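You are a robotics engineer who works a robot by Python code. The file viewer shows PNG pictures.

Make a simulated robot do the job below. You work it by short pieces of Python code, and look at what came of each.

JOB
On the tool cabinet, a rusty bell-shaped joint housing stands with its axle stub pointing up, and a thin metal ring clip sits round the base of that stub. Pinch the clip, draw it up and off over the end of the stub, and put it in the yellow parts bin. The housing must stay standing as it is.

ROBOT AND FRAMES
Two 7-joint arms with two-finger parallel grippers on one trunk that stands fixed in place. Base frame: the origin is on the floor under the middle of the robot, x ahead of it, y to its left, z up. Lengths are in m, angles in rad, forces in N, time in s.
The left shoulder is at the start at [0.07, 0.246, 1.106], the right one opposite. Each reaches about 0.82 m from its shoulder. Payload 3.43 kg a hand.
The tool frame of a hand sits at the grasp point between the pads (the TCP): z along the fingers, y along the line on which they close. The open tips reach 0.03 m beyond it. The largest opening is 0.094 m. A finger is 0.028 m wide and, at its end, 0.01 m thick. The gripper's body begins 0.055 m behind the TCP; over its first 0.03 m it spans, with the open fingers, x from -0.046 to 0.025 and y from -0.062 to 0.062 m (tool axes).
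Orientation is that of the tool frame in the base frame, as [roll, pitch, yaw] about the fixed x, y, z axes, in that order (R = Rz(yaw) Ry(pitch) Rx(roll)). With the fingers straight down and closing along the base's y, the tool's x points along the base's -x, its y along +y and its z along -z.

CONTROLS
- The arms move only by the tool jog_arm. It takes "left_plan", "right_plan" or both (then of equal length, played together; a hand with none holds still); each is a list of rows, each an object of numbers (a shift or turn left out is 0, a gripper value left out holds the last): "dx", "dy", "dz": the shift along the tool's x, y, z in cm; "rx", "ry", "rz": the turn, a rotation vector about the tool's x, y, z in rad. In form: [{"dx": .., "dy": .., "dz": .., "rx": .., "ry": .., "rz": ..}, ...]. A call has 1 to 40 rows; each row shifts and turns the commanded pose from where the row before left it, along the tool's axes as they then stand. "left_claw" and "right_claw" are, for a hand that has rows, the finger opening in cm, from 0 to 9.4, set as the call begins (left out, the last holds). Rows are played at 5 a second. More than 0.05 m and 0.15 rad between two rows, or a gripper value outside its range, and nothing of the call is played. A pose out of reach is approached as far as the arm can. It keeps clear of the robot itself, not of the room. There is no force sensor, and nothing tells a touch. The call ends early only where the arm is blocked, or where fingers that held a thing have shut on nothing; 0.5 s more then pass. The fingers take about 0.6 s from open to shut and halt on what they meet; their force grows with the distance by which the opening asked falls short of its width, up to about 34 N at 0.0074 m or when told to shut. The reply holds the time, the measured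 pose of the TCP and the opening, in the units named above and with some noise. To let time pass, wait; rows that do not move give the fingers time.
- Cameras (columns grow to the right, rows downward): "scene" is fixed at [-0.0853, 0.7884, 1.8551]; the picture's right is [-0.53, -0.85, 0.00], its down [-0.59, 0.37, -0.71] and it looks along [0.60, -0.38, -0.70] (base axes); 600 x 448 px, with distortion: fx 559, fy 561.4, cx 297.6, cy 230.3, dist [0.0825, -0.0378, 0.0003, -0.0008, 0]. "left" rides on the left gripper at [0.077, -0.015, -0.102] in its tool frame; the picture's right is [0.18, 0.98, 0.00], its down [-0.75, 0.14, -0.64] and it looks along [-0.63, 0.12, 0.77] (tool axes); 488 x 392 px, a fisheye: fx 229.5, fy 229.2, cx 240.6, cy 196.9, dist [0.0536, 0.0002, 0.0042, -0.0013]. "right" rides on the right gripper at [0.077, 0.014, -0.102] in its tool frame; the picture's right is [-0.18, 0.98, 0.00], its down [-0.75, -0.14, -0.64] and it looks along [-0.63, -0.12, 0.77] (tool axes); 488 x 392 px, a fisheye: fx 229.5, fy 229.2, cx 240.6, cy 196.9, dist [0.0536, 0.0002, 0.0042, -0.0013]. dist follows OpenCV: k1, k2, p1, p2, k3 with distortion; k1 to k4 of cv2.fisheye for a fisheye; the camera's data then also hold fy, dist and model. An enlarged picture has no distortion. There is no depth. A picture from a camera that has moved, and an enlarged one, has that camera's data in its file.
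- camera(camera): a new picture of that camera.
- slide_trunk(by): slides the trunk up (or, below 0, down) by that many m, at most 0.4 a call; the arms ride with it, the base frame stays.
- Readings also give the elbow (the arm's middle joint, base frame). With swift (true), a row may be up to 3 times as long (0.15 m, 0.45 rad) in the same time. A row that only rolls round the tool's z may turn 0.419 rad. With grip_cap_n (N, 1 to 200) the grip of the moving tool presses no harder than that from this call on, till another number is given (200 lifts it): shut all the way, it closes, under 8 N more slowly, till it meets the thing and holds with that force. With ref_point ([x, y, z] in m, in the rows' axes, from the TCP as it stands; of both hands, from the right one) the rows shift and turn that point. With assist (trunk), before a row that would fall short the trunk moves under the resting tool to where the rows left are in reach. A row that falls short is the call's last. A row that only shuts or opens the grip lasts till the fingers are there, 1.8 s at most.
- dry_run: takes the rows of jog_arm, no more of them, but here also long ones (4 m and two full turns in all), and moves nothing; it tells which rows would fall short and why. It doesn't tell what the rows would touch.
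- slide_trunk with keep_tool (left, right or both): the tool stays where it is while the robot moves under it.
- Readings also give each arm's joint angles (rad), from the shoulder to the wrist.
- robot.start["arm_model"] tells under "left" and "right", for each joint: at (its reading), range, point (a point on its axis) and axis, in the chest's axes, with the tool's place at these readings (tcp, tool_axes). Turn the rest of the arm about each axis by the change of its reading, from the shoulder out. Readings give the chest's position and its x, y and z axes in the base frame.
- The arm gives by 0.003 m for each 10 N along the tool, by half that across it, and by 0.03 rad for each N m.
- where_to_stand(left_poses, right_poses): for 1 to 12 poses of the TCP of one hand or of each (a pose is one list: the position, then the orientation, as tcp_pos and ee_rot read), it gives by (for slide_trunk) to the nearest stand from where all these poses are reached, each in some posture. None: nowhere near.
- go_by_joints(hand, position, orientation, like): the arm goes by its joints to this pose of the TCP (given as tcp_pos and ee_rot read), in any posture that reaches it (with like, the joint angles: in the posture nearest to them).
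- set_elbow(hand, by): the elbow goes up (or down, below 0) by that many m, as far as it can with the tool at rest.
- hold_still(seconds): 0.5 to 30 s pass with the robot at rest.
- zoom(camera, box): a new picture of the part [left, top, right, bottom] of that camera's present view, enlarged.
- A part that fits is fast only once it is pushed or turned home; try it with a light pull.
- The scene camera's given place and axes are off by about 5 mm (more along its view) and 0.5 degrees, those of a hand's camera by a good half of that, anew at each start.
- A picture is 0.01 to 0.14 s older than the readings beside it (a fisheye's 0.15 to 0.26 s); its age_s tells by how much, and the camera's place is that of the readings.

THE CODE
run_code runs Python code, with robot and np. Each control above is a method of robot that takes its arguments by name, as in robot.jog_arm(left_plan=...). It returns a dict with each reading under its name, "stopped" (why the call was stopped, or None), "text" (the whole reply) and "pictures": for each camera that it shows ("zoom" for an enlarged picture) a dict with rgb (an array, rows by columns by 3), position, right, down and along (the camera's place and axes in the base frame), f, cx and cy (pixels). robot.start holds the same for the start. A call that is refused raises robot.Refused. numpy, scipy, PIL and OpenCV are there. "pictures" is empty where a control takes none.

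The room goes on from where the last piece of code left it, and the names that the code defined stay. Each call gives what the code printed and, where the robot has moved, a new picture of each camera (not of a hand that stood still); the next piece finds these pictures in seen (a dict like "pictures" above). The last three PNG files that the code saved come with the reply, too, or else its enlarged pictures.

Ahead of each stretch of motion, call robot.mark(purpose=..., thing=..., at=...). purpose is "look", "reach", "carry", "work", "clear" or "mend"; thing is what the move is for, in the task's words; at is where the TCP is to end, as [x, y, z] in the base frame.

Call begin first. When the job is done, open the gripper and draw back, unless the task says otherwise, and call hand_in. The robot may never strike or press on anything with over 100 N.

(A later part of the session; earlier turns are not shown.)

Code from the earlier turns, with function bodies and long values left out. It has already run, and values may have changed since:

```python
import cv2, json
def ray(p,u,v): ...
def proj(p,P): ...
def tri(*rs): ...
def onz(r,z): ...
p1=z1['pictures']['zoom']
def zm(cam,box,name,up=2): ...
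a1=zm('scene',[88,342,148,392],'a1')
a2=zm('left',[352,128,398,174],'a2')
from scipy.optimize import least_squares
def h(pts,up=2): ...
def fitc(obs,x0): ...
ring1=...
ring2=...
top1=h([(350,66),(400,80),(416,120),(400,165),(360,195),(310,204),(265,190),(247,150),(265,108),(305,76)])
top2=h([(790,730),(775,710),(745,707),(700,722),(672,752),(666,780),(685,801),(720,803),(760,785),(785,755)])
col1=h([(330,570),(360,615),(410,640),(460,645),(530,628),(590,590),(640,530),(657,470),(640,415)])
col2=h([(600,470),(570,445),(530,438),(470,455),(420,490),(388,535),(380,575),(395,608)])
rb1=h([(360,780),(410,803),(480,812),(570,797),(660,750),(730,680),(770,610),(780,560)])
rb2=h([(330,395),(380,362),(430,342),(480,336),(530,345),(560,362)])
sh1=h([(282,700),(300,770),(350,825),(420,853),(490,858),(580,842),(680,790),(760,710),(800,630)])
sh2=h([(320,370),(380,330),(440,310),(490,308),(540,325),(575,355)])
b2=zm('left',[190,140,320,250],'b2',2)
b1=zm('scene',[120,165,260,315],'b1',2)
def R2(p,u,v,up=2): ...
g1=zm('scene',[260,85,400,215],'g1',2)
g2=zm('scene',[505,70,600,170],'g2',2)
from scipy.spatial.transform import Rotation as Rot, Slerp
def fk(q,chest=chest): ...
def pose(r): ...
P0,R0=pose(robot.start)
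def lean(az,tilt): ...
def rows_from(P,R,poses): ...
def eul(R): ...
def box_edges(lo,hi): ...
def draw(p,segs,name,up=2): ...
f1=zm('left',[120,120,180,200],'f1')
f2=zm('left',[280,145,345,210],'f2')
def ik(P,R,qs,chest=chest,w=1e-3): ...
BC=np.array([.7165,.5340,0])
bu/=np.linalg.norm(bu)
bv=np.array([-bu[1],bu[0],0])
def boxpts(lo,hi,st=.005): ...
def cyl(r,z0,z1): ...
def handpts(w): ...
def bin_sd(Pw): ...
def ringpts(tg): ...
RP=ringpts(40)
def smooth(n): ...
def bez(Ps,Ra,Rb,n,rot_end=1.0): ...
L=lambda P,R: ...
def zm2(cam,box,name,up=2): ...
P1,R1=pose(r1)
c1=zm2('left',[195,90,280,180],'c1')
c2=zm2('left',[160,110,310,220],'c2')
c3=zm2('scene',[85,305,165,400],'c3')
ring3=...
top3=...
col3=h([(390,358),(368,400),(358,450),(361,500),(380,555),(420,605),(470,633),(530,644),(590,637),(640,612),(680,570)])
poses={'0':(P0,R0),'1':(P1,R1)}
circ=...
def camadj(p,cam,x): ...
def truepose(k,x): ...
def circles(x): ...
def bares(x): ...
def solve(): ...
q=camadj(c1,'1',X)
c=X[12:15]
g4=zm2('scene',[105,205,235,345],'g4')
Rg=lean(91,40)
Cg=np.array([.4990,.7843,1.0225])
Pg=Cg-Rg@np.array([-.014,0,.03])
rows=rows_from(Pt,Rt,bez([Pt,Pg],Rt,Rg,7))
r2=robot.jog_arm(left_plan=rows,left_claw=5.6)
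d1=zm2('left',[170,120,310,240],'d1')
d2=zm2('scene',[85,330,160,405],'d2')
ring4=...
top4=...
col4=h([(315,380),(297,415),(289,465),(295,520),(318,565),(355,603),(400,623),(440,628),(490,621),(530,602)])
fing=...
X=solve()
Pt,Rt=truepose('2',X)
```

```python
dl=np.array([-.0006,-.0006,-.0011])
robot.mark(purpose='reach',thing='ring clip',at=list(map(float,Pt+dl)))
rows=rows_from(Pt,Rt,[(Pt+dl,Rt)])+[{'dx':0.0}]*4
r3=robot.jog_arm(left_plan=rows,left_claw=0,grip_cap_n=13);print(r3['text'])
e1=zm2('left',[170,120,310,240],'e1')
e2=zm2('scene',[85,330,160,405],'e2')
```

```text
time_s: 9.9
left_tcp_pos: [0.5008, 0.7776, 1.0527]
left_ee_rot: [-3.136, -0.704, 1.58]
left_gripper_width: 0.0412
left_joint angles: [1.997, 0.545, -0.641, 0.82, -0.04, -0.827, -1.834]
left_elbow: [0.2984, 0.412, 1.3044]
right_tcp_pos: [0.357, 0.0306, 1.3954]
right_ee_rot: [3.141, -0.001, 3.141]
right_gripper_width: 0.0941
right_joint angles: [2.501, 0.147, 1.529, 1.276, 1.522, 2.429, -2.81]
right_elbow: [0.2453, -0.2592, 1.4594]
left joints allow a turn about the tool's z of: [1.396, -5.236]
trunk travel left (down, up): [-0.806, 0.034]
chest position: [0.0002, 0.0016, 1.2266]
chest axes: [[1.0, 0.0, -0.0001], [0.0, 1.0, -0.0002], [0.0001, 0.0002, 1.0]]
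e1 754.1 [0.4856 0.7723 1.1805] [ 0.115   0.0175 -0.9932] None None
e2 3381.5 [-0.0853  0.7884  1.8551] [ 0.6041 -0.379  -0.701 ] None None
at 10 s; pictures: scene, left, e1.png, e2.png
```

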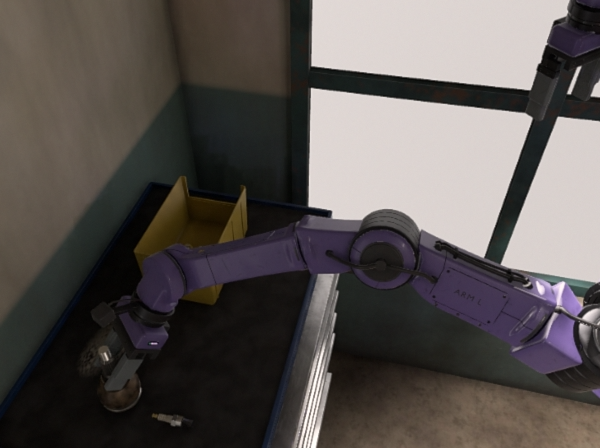

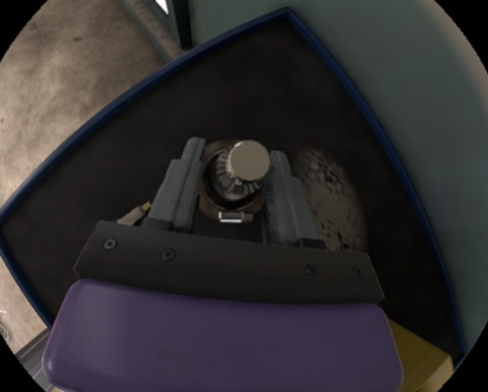

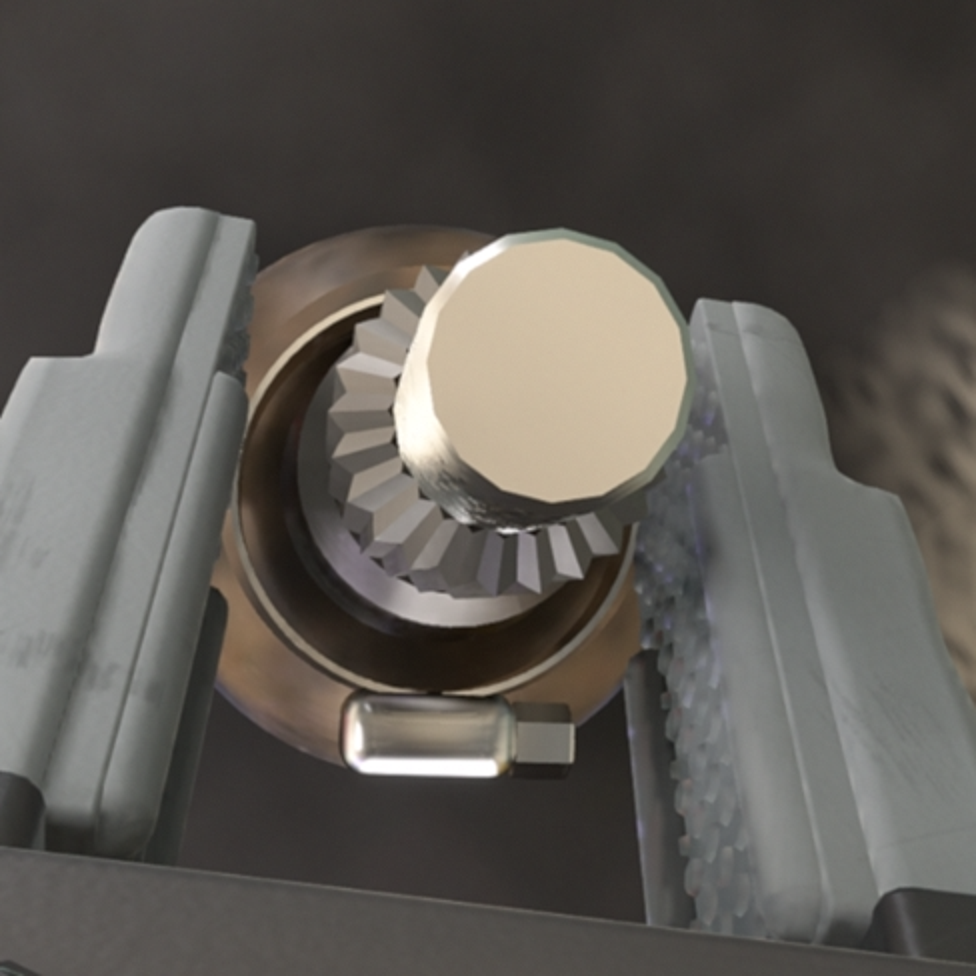

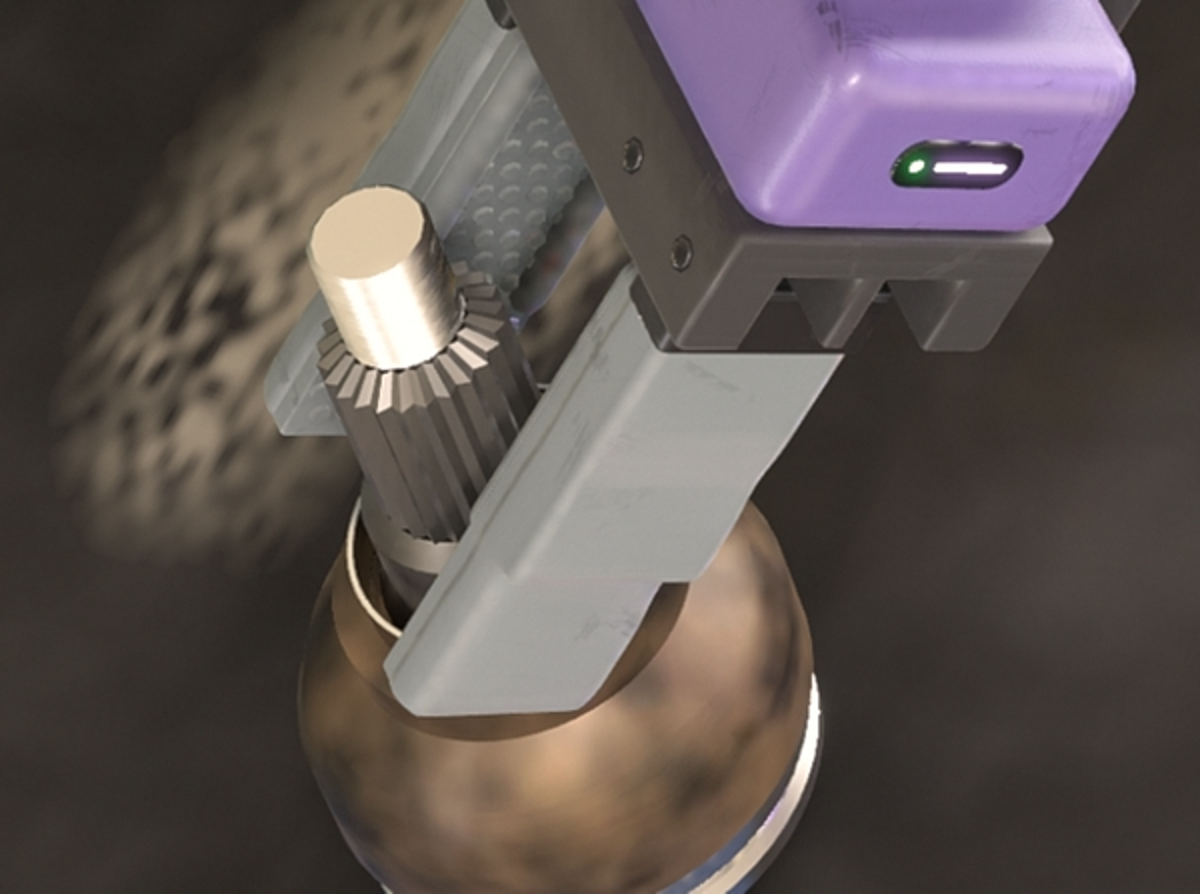

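```python
P,R=pose(r3)
Pl=P+[-.0005,.001,.10]
robot.mark(purpose='work',thing='ring clip, up and off the axle stub',at=list(map(float,Pl)))
rows=rows_from(P,R,bez([P,Pl],R,R,11))
d=robot.dry_run(left_plan=rows);print(d['text'])
if 'every row' in d['text']:
    r4=robot.jog_arm(left_plan=rows);print(r4['text'])
    h1=zm2('left',[170,120,310,240],'h1')
    h2=zm2('scene',[60,270,190,420],'h2')
```

```text
every row is in reach
time_s: 12.4
left_tcp_pos: [0.4998, 0.7788, 1.1528]
left_ee_rot: [-3.136, -0.704, 1.58]
left_gripper_width: 0.0412
left_joint angles: [2.19, 0.534, -0.674, 0.785, -0.035, -1.019, -1.868]
left_elbow: [0.2809, 0.4099, 1.3476]
right_tcp_pos: [0.3569, 0.0304, 1.3955]
right_ee_rot: [3.141, -0.001, 3.141]
right_gripper_width: 0.0941
right_joint angles: [2.501, 0.147, 1.529, 1.276, 1.522, 2.429, -2.81]
right_elbow: [0.2453, -0.2592, 1.4594]
left joints allow a turn about the tool's z of: [1.396, -5.236]
trunk travel left (down, up): [-0.806, 0.034]
chest position: [0.0001, 0.0014, 1.2266]
chest axes: [[1.0, 0.0, -0.0001], [0.0, 1.0, 0.0], [0.0001, 0.0, 1.0]]
h1 754.1 [0.4846 0.7729 1.2795] [ 0.1155  0.0178 -0.9931] None None
h2 1690.8 [-0.0853  0.7884  1.8551] [ 0.6041 -0.379  -0.701 ] None None
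at 12 s; pictures: scene, left, h1.png, h2.png
```

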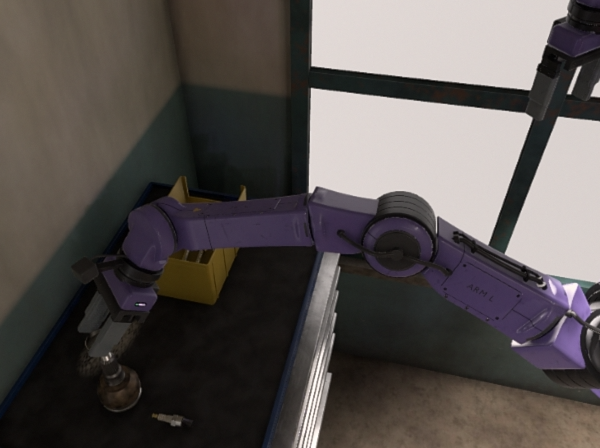

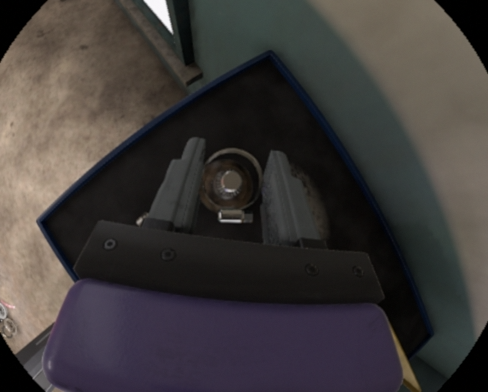

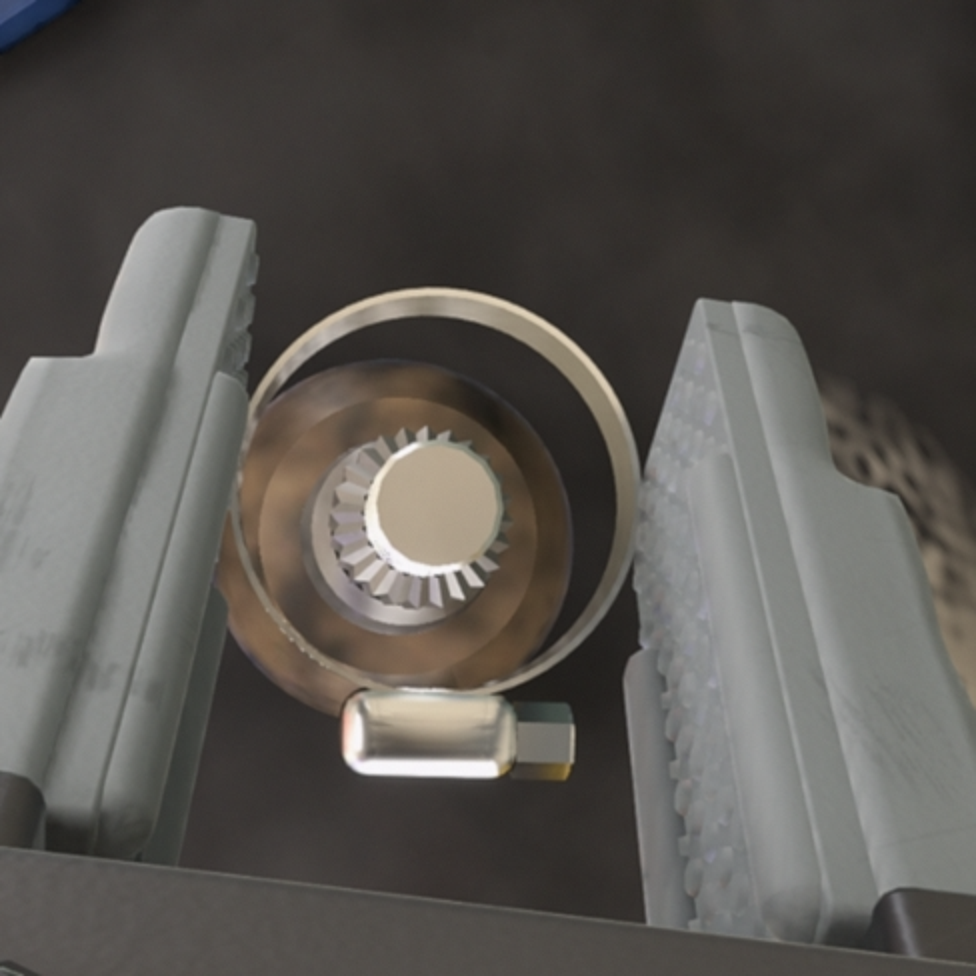

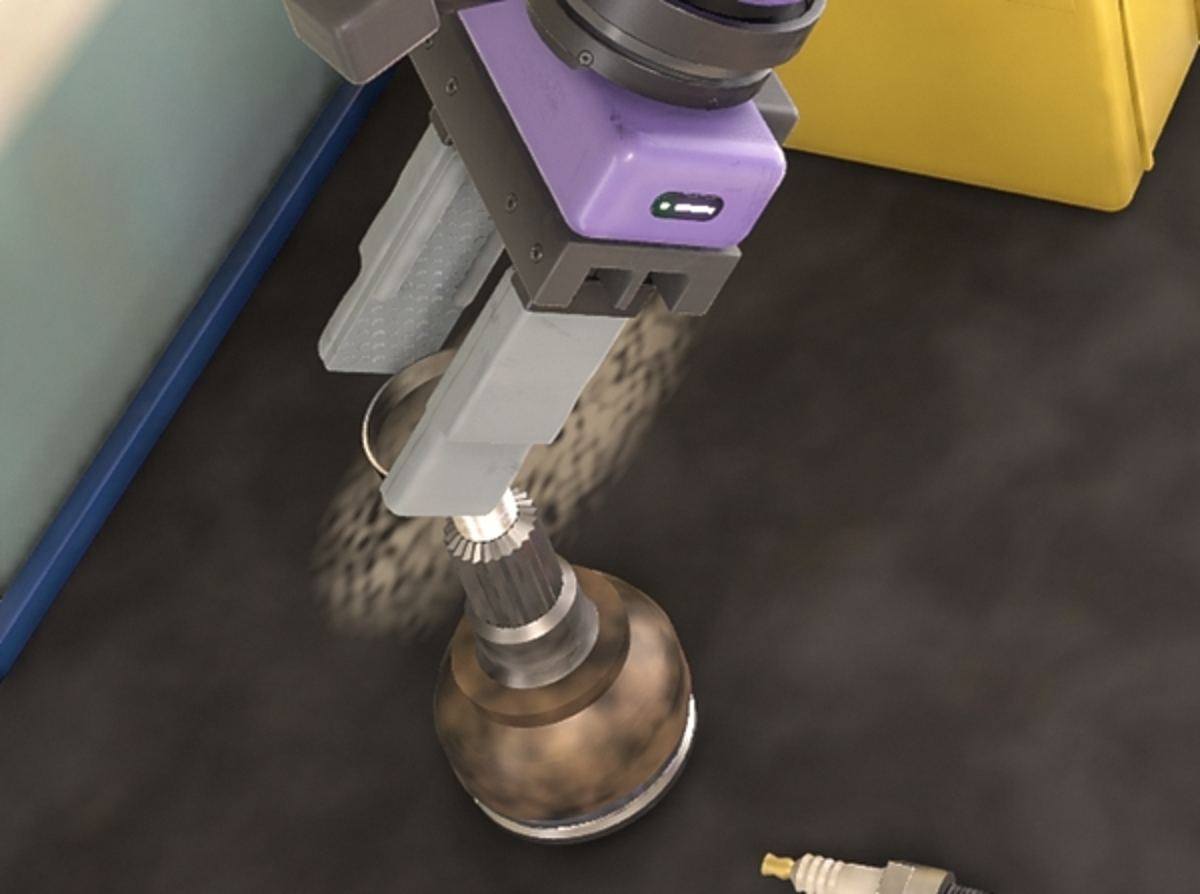

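```python
B1=camadj(b1,'s',X);B2=camadj(b2,'0',X)
for n,a,b in [('near top',(705,594),(680,370)),('near bottom',(738,831),(628,168)),('far top',(924,126),(75,678)),('floor',(597,318),(331,657)),('bolt',(588,487),(471,529))]:
    print(n,tri(R2(B1,*a),R2(B2,*b)))
zt=1.088
# outer rim lines, two points each
ln={'near':[(716,578),(920,146)],'end':[(285,521),(690,594)],'far':[(272,500),(530,82)]}
for k,v in ln.items():
    A=np.array([onz(R2(B1,*uv),zt) for uv in v]);print(k,A,'u',(A-BC)@bu,'v',(A-BC)@bv)
for k,v in {'near':[(660,378),(100,660)],'end':[(700,392),(800,545)],'far':[(820,692),(490,828)]}.items():
    A=np.array([onz(R2(B2,*uv),zt) for uv in v]);print(k,'u',(A-BC)@bu,'v',(A-BC)@bv)
Pt1,Rt1=truepose('1',X)
bx=[((-.025,-.049,-.095),(.025,.049,-.055)),((-.046,-.02,-.09),(-.025,.02,-.055))]
segs=[(a,b) for lo,hi in bx for a,b in box_edges(lo,hi)]
def circsegs(r,z): 
    a=np.linspace(0,2*np.pi,33);p=np.stack([r*np.cos(a),r*np.sin(a),0*a+z],1);return list(zip(p[:-1],p[1:]))
segs+=circsegs(.033,-.125)+circsegs(.033,-.112)
draw(camadj(g4,'s',X),[(Pt1+Rt1@a,Pt1+Rt1@b) for a,b in segs],'o1')
Pr=np.array(robot.start['right_tcp_pos']);Rr=Rot.from_euler('xyz',robot.start['right_ee_rot']).as_matrix()
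draw(camadj(g2,'s',X),[(Pr+Rr@a,Pr+Rr@b) for a,b in segs],'o2')
k1=zm2('right',[370,60,488,230],'k1')
```

```text
near top (array([0.5884, 0.5675, 1.0851]), [0.0008237940891078146, 0.0008237940891078249])
near bottom (array([0.5921, 0.5682, 0.962 ]), [0.00024343379161088777, 0.0002434337916109089])
far top (array([0.7479, 0.4053, 1.0861]), [0.00013780336785955508, 0.0001378033678593568])
floor (array([0.8436, 0.5063, 0.9662]), [0.000786136084835608, 0.0007861360848358007])
bolt (array([0.7545, 0.5485, 0.9735]), [0.00016363371868549187, 0.00016363371868575384])
near [[0.589  0.5626 1.088 ]
 [0.7368 0.4126 1.088 ]] u [-0.1096  0.101 ] v [-0.0712 -0.0703]
end [[0.6822 0.6671 1.088 ]
 [0.5872 0.5722 1.088 ]] u [-0.1191 -0.1177] v [ 0.0685 -0.0657]
far [[0.693  0.6673 1.088 ]
 [0.842  0.5152 1.088 ]] u [-0.1118  0.1012] v [0.0764 0.0766]
near u [-0.1077  0.1001] v [-0.0701 -0.0707]
end u [-0.115  -0.1141] v [-0.0592  0.0117]
far u [-0.0917  0.0386] v [0.0771 0.0769]
k1 206.4 [0.2809 0.0446 1.4978] [ 0.6301 -0.1176 -0.7676] None None
at 12 s; pictures: o1.png, o2.png, k1.png
```

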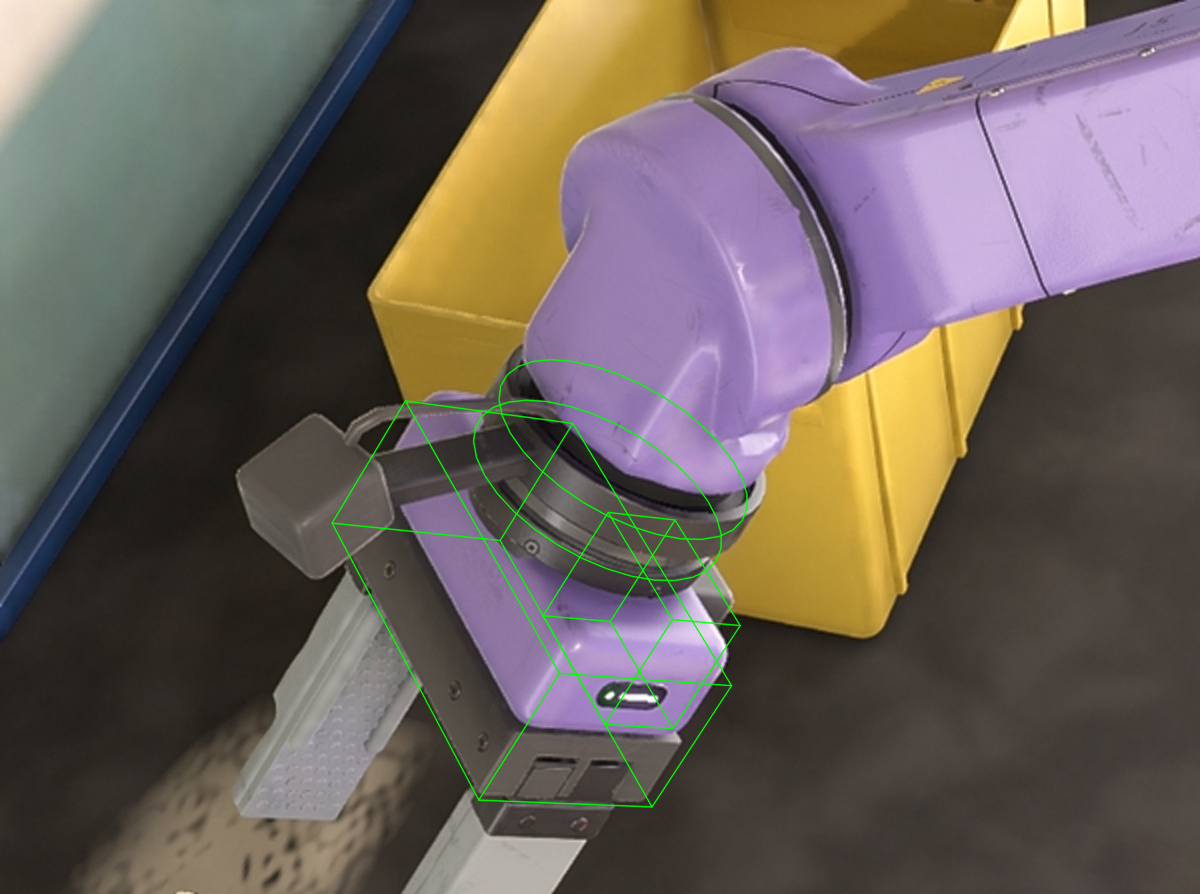

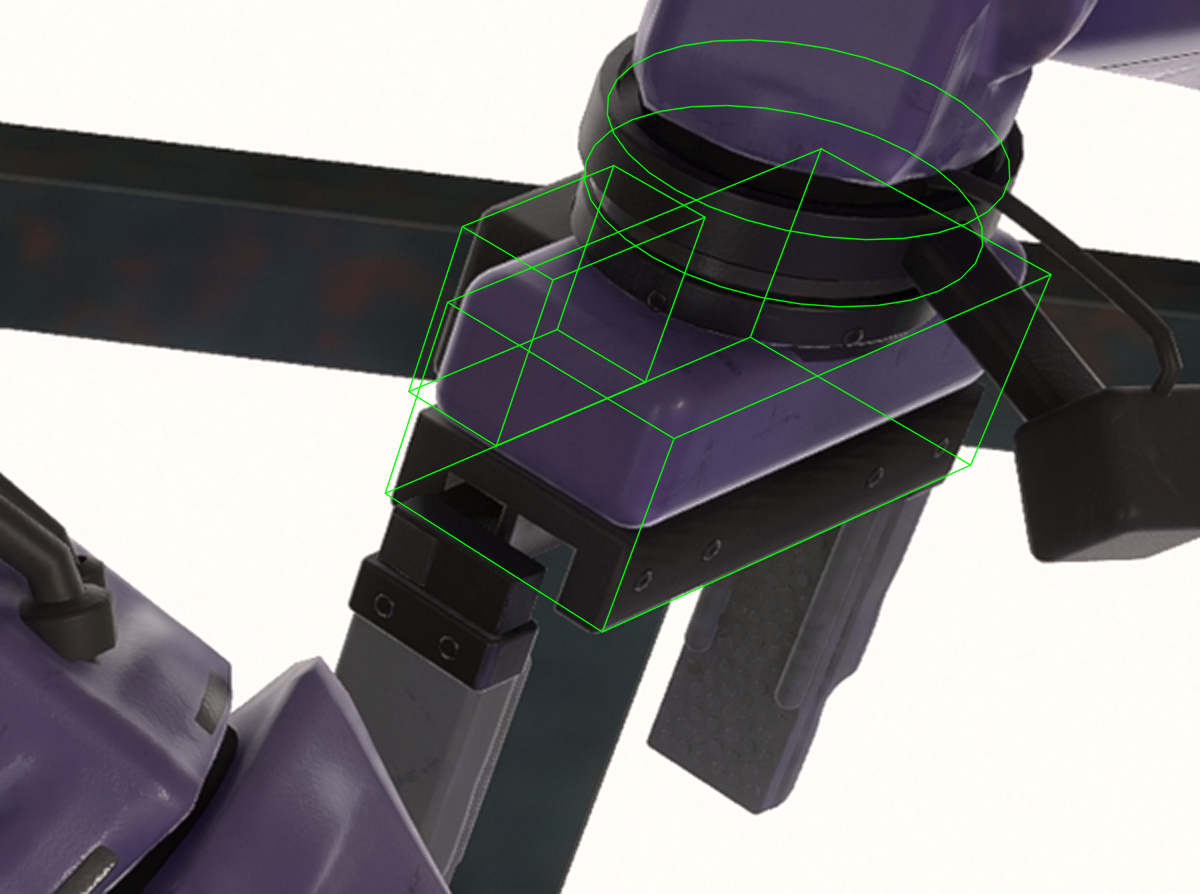

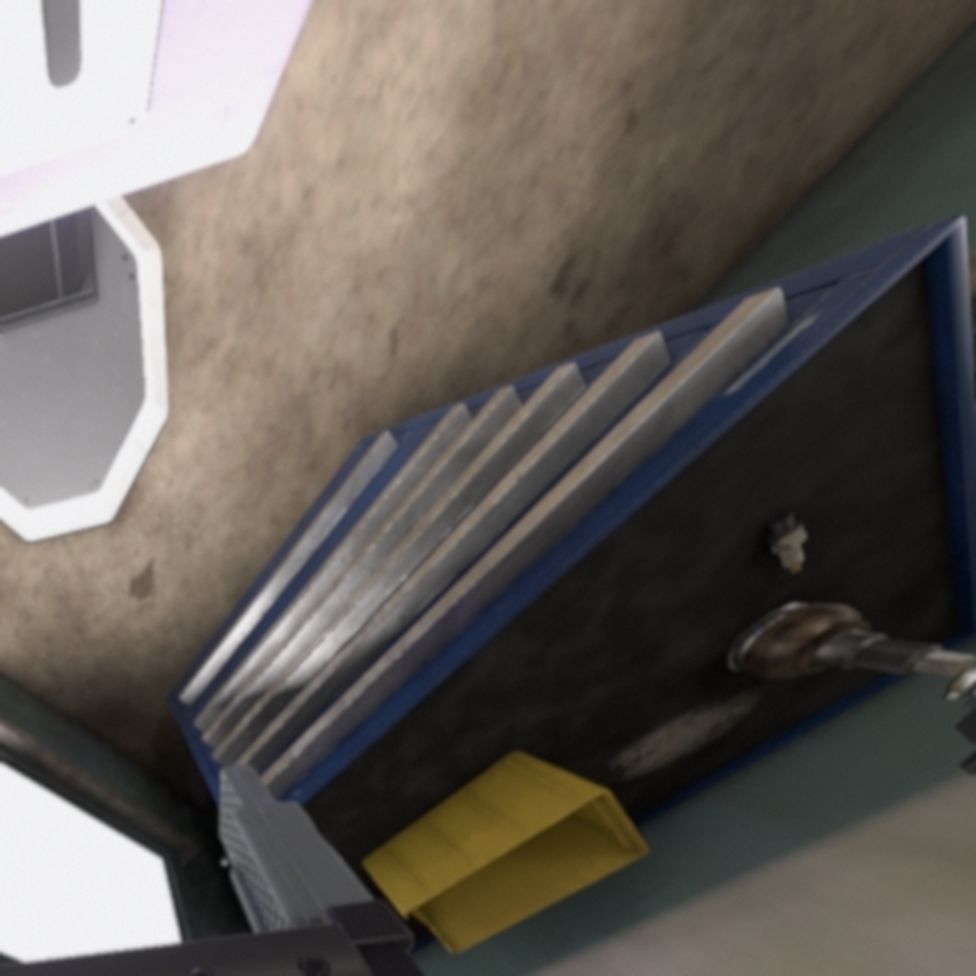

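```python
BC=np.array([.7165,.5340,0])+bv*.005
def bin_sd(Pw):
    q=np.stack([(Pw-BC)@bu,(Pw-BC)@bv,Pw[:,2]],1);ds=[];T=1.087
    for lo,hi in [((-.118,-.075,.96),(.118,-.070,T)),((-.118,.070,.96),(.118,.075,T)),((-.118,-.075,.96),(-.113,.075,T)),((.113,-.075,.96),(.118,.075,T))]:
        lo=np.array(lo);hi=np.array(hi);d=np.abs(q-(lo+hi)/2)-(hi-lo)/2
        ds.append((np.linalg.norm(np.maximum(d,0),axis=1)+np.minimum(d.max(1),0)).min())
    return np.array(ds)
def handpts(w):
    return np.vstack([boxpts((-.014,w/2,-.065),(.014,w/2+.015,.03)),boxpts((-.014,-w/2-.015,-.065),(.014,-w/2,.03)),boxpts((-.025,-.049,-.097),(.025,.049,-.055)),
      boxpts((-.046,-.022,-.092),(-.025,.022,-.055),.003),cyl(.038,-.13,-.095),cyl(.05,-.21,-.14),boxpts((.06,-.04,-.135),(.105,.005,-.088))])
HP=handpts(.056);ALL=np.vstack([HP,RP])
out=[]
for az in [34,39,44]:
  for t in [30,32,34,36,38,40]:
    R=lean(az,t);best=None
    for u in [-.06,-.055,-.05,-.045]:
      for v in np.arange(0,.045,.004):
        c=BC+bu*u+bv*v;W=c+R@np.array([.013,0,-.22]);dd=np.hypot(W[0]-.07,W[1]-.2475)
        if dd>.615: continue
        A=(ALL-[-.013,0,.03])@R.T+c
        for z in np.arange(.98,1.07,.003):
            if bin_sd(A+[0,0,z]).min()>.008:
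                if best is None or z<best[0]-1e-6: best=(z,u,v,dd)
                break
    print(az,t,np.round(best,3) if best else None)
```

```text
34 30 [ 1.025 -0.045  0.016  0.615]
34 32 [ 1.025 -0.045  0.02   0.612]
34 34 [ 1.019 -0.045  0.028  0.613]
34 36 [ 1.022 -0.045  0.032  0.61 ]
34 38 [ 1.028 -0.045  0.032  0.604]
34 40 [ 1.034 -0.045  0.032  0.598]
39 30 [ 1.025 -0.05   0.016  0.615]
39 32 [ 1.025 -0.05   0.02   0.612]
39 34 [ 1.019 -0.05   0.028  0.613]
39 36 [ 1.016 -0.05   0.036  0.614]
39 38 [ 1.022 -0.05   0.036  0.608]
39 40 [ 1.028 -0.05   0.036  0.602]
44 30 [ 1.028 -0.06   0.012  0.61 ]
44 32 [ 1.022 -0.055  0.02   0.613]
44 34 [ 1.016 -0.055  0.028  0.614]
44 36 [ 1.019 -0.055  0.032  0.611]
44 38 [ 1.001 -0.055  0.04   0.613]
44 40 [ 1.022 -0.055  0.04   0.607]
at 12 s; pictures: none, as the robot has not moved
```

```python
for n,p,uv,z in [('head1',B1,(588,487),.973),('head2',B1,(670,502),.973),('head3',B1,(750,517),.973),('end1',B2,(580,456),.970),('shank1',B1,(563,565),.971),('shank2',B1,(640,580),.971)]:
    A=onz(R2(p,*uv),z);print(n,round((A-BC)@bu,4),round((A-BC)@bv,4))
hull=np.array([np.array([-.046,y,-.092])*(1-s)+s*np.array([-np.sqrt(.038**2-y*y),y,-.13]) for y in(-.02,0,.02) for s in np.linspace(0,1,15)])
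ALL=np.vstack([handpts(.054),hull,RP]);G=np.array([-.013,0,.03])
SH=np.array([.07,.2475,1.2266])
def relpose(x):
    u,v,z,az,t,s=x
    R=lean(az*1000,t*1000)@Rot.from_rotvec([np.radians(s*1000),0,0]).as_matrix()
    return BC+bu*u+bv*v+[0,0,z]-R@G,R
def clear(P,R,sweep=(0,)): 
    A=ALL@R.T+P;return np.min([bin_sd(A+[0,0,dz]) for dz in sweep],0)
for u in [-.06,-.065,-.07,-.075]:
    best=None
    for az in [44,48,52,56]:
      for t in [38,39,40,41,42]:
        for s in [-6,-3,0,3,6]:
          for v in [.036,.04]:
            P,R=relpose([u,v,1.0,az/1e3,t/1e3,s/1e3]);dd=np.linalg.norm((P-.19*R[:,2]-SH)[:2])
            if dd>.614: continue
            z=1.06
            while z>.98 and clear(P+[0,0,z-.005-1],R).min()>.007: z-=.005
            if best is None or z<best[0]-1e-6: best=(z,az,t,s,v,dd)
    print(u,np.round(best,3))
```

```text
head1 0.0164 0.0324
head2 0.0165 0.0007
head3 0.0164 -0.03
end1 -0.0374 0.0267
shank1 -0.0201 0.0278
shank2 -0.0203 -0.0015
-0.06 [ 1.015 44.    39.     3.     0.04   0.612]
-0.065 [ 1.06  44.    38.    -6.     0.036  0.6  ]
-0.07 [ 1.06  44.    38.    -6.     0.036  0.599]
-0.075 [ 1.06  44.    38.    -6.     0.036  0.598]
at 12 s; pictures: none, as the robot has not moved
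```

```python
P,R=pose(r4)
Rc=Slerp([0,1],Rot.from_matrix([R,Rg]))(.5).as_matrix()
Pa,Rb=relpose([-.056,.033,1.102,.045,.039,.002])
Pb,_=relpose([-.058,.039,1.012,.045,.039,.002])
path=bez([P,P*.7+Pa*.3+[0,0,.012],Pa*.88+P*.12+[0,0,.022],Pa],Rc,Rb,12)
print([round(float(clear(*pp).min()),3) for pp in path],clear(Pb,Rb))
rows=rows_from(P,Rc,path)
d=robot.dry_run(left_plan=rows_from(P,Rc,path+[(Pb+[0,0,.05],Rb),(Pb,Rb)]));print(d['text'])
if 'every row' in d['text']:
    robot.mark(purpose='carry',thing='ring clip to the yellow parts bin',at=list(map(float,Pb)))
    r5=robot.jog_arm(left_plan=rows);print(r5['text']);print(Pa,eul(Rb))
    m1=zm2('left',[90,50,440,330],'m1')
    m2=zm2('scene',[110,130,270,310],'m2')
    m3=zm2('right',[375,130,488,250],'m3')
```

```text
[0.152, 0.139, 0.121, 0.098, 0.067, 0.04, 0.032, 0.029, 0.026, 0.023, 0.021, 0.021] [0.0055 0.0086 0.0095 0.1172]
every row is in reach
time_s: 14.8
left_tcp_pos: [0.6428, 0.6487, 1.1513]
left_ee_rot: [-3.11, -0.693, 1.086]
left_gripper_width: 0.0135
left_joint angles: [2.129, 0.356, -0.461, 0.766, -0.03, -0.918, -2.138]
left_elbow: [0.3093, 0.3579, 1.343]
right_tcp_pos: [0.3572, 0.0305, 1.3954]
right_ee_rot: [3.141, -0.002, 3.141]
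right_gripper_width: 0.0941
right_joint angles: [2.499, 0.148, 1.529, 1.279, 1.524, 2.428, -2.808]
right_elbow: [0.2456, -0.2585, 1.4584]
left joints allow a turn about the tool's z of: [1.047, -5.411]
trunk travel left (down, up): [-0.806, 0.034]
chest position: [0.0004, 0.0014, 1.2272]
chest axes: [[1.0, 0.0, -0.0003], [0.0, 1.0, -0.0001], [0.0003, 0.0001, 1.0]]
stopped in row 8 (left hand): the held thing left the tool; the commanded pose is now the measured one
[0.6991 0.5937 1.1335] [-3.1066860685499065, -0.6806784082777887, 0.7853981633974483]
m1 224.7 [0.6275 0.6495 1.2784] [ 0.0864 -0.0384 -0.9955] None None
m2 1397.0 [-0.0853  0.7884  1.8551] [ 0.6041 -0.379  -0.701 ] None None
m3 471.2 [0.2807 0.045  1.4979] [ 0.6302 -0.1178 -0.7675] None None
at 15 s; pictures: scene, left, m1.png, m2.png, m3.png
```

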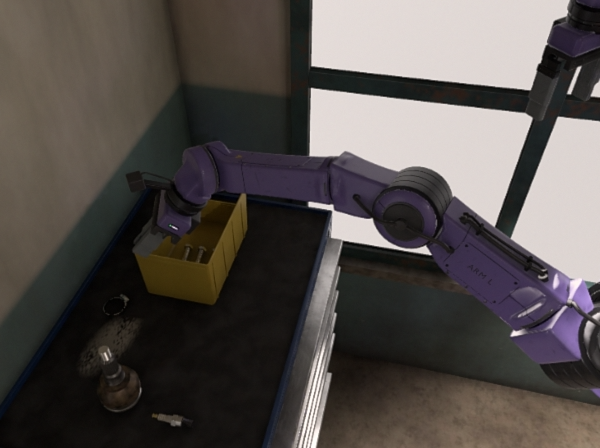

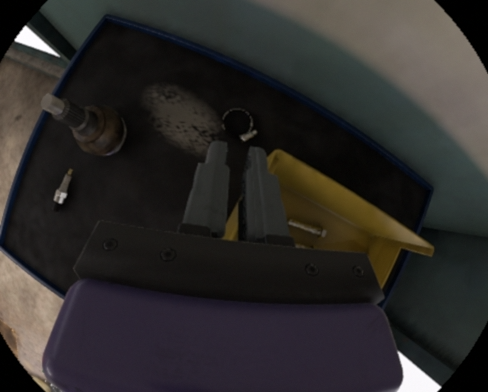

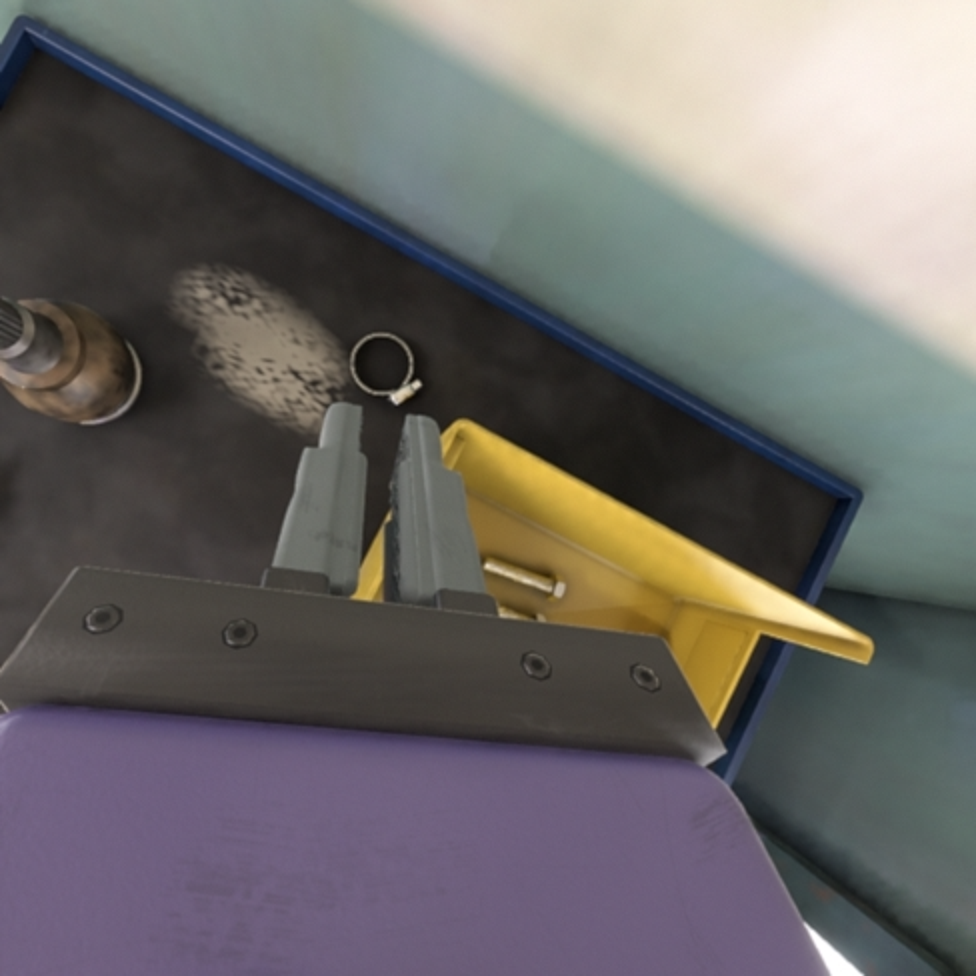

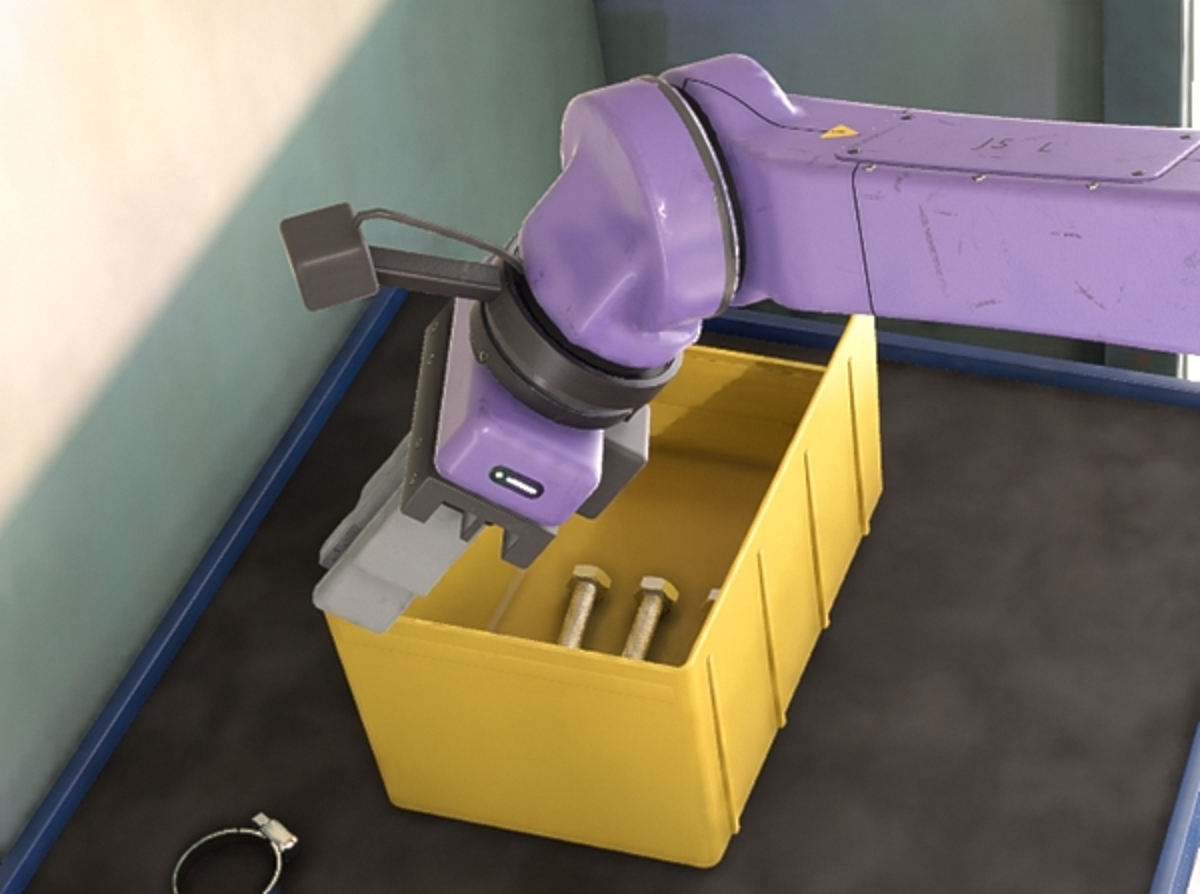

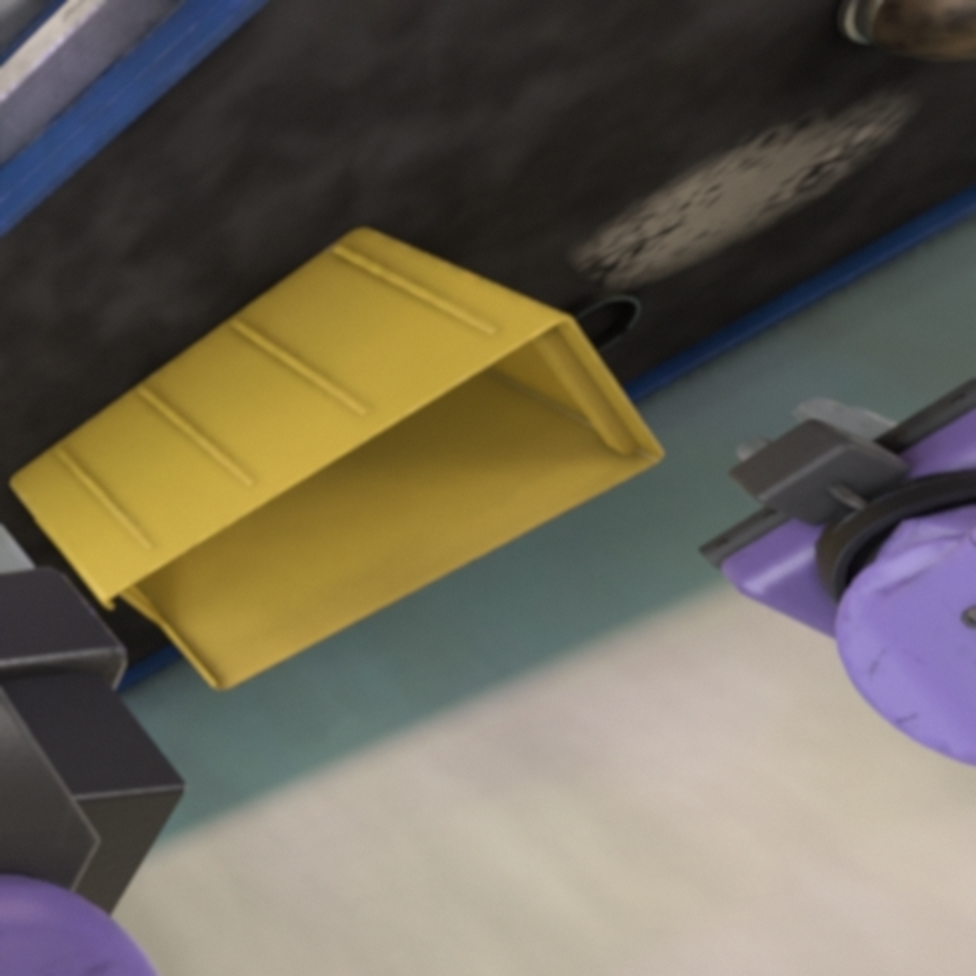

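```python
n1=zm2('left',[210,95,270,155],'n1')
n2=zm2('scene',[95,286,140,324],'n2')
n3=zm2('scene',[70,335,170,420],'n3',1)
print('housing picture change',np.abs(n3['rgb'].astype(float)-p1['rgb']).mean())
```

```text
n1 1688.7 [0.6277 0.6495 1.2784] [ 0.0858 -0.0374 -0.9956] None None
n2 6631.3 [-0.0853  0.7884  1.8551] [ 0.6041 -0.379  -0.701 ] None None
n3 2980.2 [-0.0853  0.7884  1.8551] [ 0.6041 -0.379  -0.701 ] None None
housing picture change 19.083512304250558
at 15 s; pictures: n1.png, n2.png, n3.png
```

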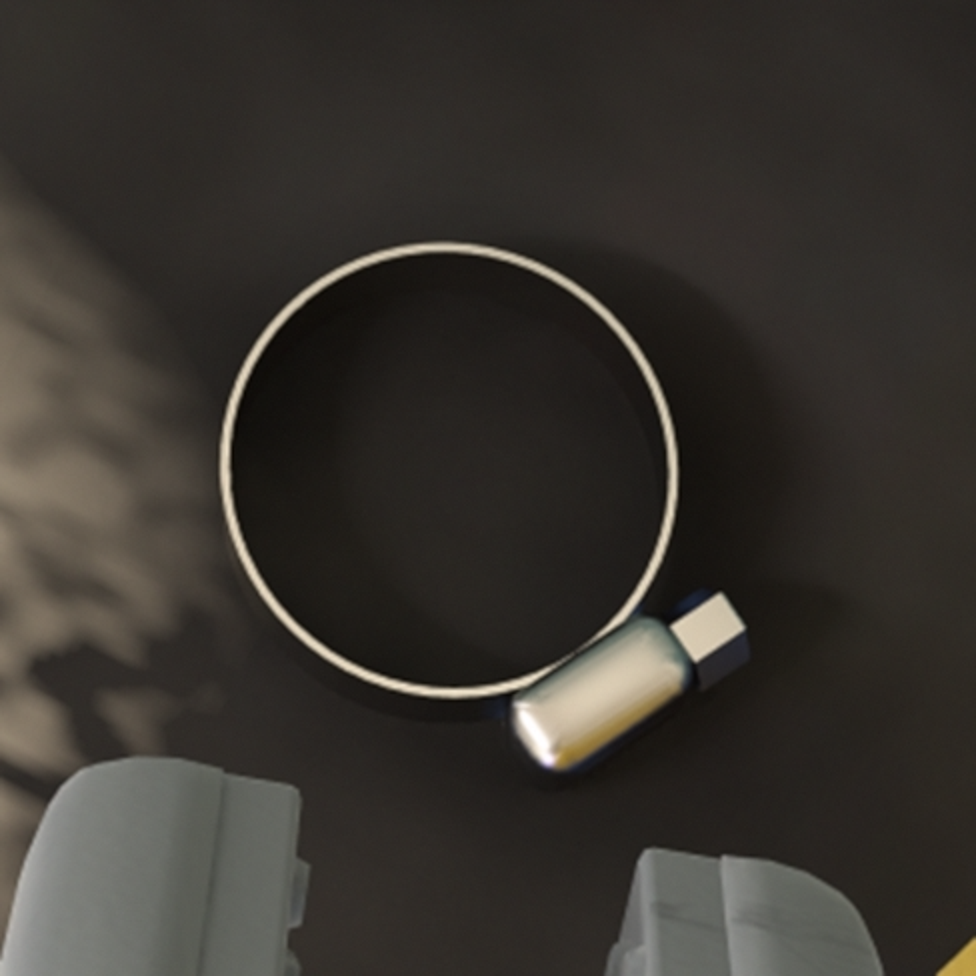

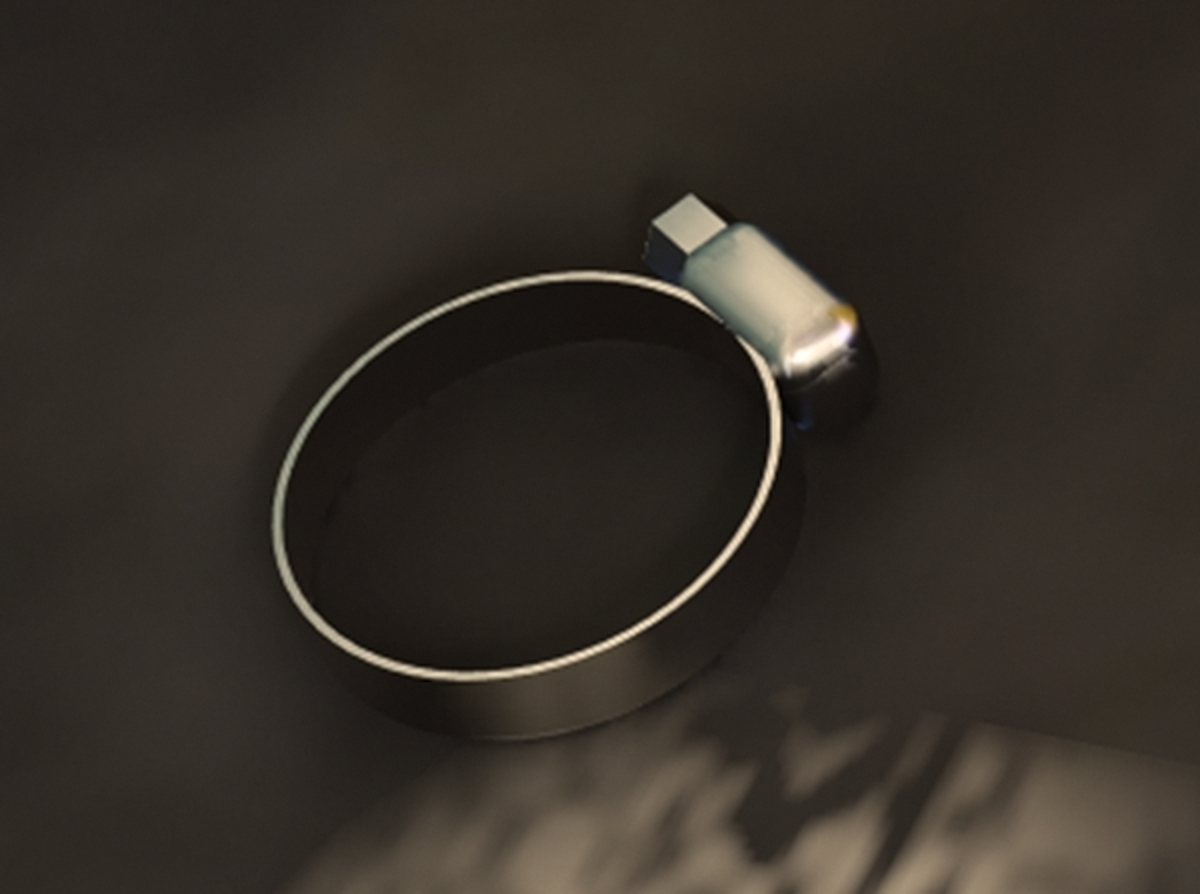

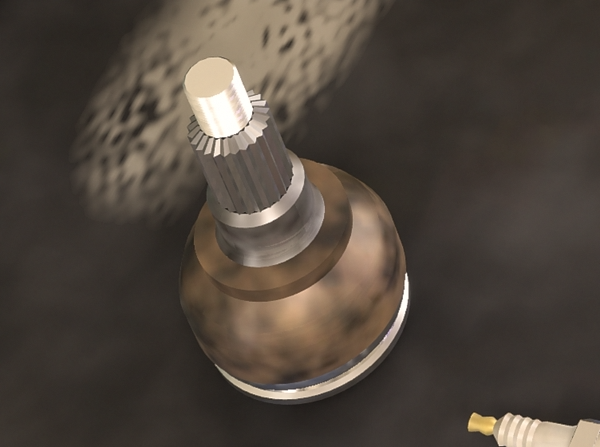

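```python
poses['3']=pose(r5)
X=np.r_[X,np.zeros(6)]
def rimpts(p,cen,ax,n=40,skip=lambda u,v:False,w=14):
    g=cv2.GaussianBlur(p['rgb'].astype(np.float32).mean(2),(0,0),.8)
    from scipy.ndimage import map_coordinates
    out=[]
    for uv in ax:
        d=uv-cen;d/=np.linalg.norm(d);s=np.arange(-w,w,.2);q=uv+s[:,None]*d
        val=map_coordinates(g,[q[:,1],q[:,0]],order=1);i=val.argmax()
        if not skip(*q[i]): out.append(tuple(q[i]))
    return out
N1=camadj(n1,'3',X);N2=camadj(n2,'s',X)
pa=h([(445,247),(590,300),(672,460),(640,590),(450,693),(300,635),(226,470),(290,310)])
pb=h([(590,275),(680,293),(776,420),(720,565),(600,648),(470,677),(340,640),(278,520),(340,383),(460,302)])
c,_=fitc([(N1,pa),(N2,pb)],[.66,.75,.97,.02]);print(c,_)
ang=np.linspace(0,2*np.pi,36,endpoint=False);cp=c[:3]+c[3]*np.stack([np.cos(ang),np.sin(ang),0*ang],1)
pa=rimpts(n1,proj(N1,c[:3])[0],proj(N1,cp),skip=lambda u,v:u>240 and v>295,w=6)
pb=rimpts(n2,proj(N2,c[:3])[0],proj(N2,cp),skip=lambda u,v:u>325 and v<200,w=8)
RC,e=fitc([(N1,pa),(N2,pb)],c);print(RC,np.std(e))
for nm,N,pp in(('hand',N1,pa),('scene',N2,pb)):
    for z in [.968,.971,.974]:
        A=np.array([onz(ray(N,*uv),z) for uv in pp])
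        s=least_squares(lambda x:np.hypot(A[:,0]-x[0],A[:,1]-x[1])-x[2],[.66,.75,.02]);print(nm,z,s.x.round(5),s.x[2])
sc=tri(R2(N1,722,592),R2(N2,653,223));print('screw',sc)
for uv in [(505,700),(550,775),(700,685),(650,610),(715,588),(750,660)]:
    d=onz(R2(N1,*uv),RC[2])-RC[:3];print(d,np.degrees(np.arctan2(d[1],d[0])),np.hypot(*d[:2]))
M1=camadj(m1,'3',X)
for n,a,b in [('far-left top corner',(266,516),(462,419)),('far-right top corner',(545,66),(873,643)),('floor corner',(597,318),(675,600)),('bolt head',(588,487),(559,590))]:
    A,e=tri(R2(B1,*a),R2(M1,*b));print(n,A,e,(A-BC)@bu,(A-BC)@bv)
print('ring in bin frame',(RC[:3]-BC)@bu,(RC[:3]-BC)@bv,'from shoulder',np.linalg.norm((RC[:3]-SH)[:2]),np.degrees(np.arctan2(RC[1]-SH[1],RC[0]-SH[0])))
```

```text
[0.6868 0.7363 0.9689 0.0207] [ 0.39  0.45  0.09 -0.39 -0.79 -0.38 -0.13  0.18  0.52  0.55  0.15  0.26
  0.27  0.38 -0.11 -0.75 -0.62 -0.09]
[0.6869 0.7364 0.9688 0.0206] 0.378415519707577
hand 0.968 [0.6872 0.7371 0.0207] 0.02066496720057472
hand 0.971 [0.6866 0.7362 0.0205] 0.020466314231927657
hand 0.974 [0.6861 0.7353 0.0203] 0.020267661263272424
scene 0.968 [0.6874 0.7359 0.0207] 0.020666457356958365
scene 0.971 [0.6848 0.7361 0.0206] 0.020596839475650382
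scene 0.974 [0.6822 0.7363 0.0205] 0.020527221595740847
screw (array([0.7075, 0.7184, 0.9687]), [0.0005824967559723822, 0.0005824967559726076])
[-0.0016 -0.0211  0.    ] -94.46182759488762 0.021155308666986172
[ 0.0002 -0.0289  0.    ] -89.64738961526807 0.028882453220037903
[ 0.0162 -0.0251  0.    ] -57.185963604111556 0.029848344282209335
[ 0.0139 -0.0171  0.    ] -51.001157524104656 0.022048886939668215
[ 0.0203 -0.017   0.    ] -39.83577486306079 0.026484573054491183
[ 0.0214 -0.0243  0.    ] -48.591591803776474 0.032338012559521345
far-left top corner [0.6941 0.6707 1.0815] [0.00034650584790498574, 0.00034650584790510473] -0.11340397832775423 0.07447912688354989
far-right top corner [0.8594 0.5034 1.0788] [0.0004430875478789691, 0.00044308754787876454] 0.12182808084912534 0.07577737229916244
floor corner [0.8446 0.5064 0.9636] [0.0007548065352454669, 0.0007548065352454977] 0.10925648744730178 0.06727450449540497
bolt head [0.7582 0.5468 0.9696] [0.0006247148817794591, 0.000624714881779626] 0.01999447091389646 0.03379783132895452
ring in bin frame -0.16541933047176716 0.11531037941632477 from shoulder 0.7871261808080184 38.39700044706584
at 15 s; pictures: none, as the robot has not moved
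```

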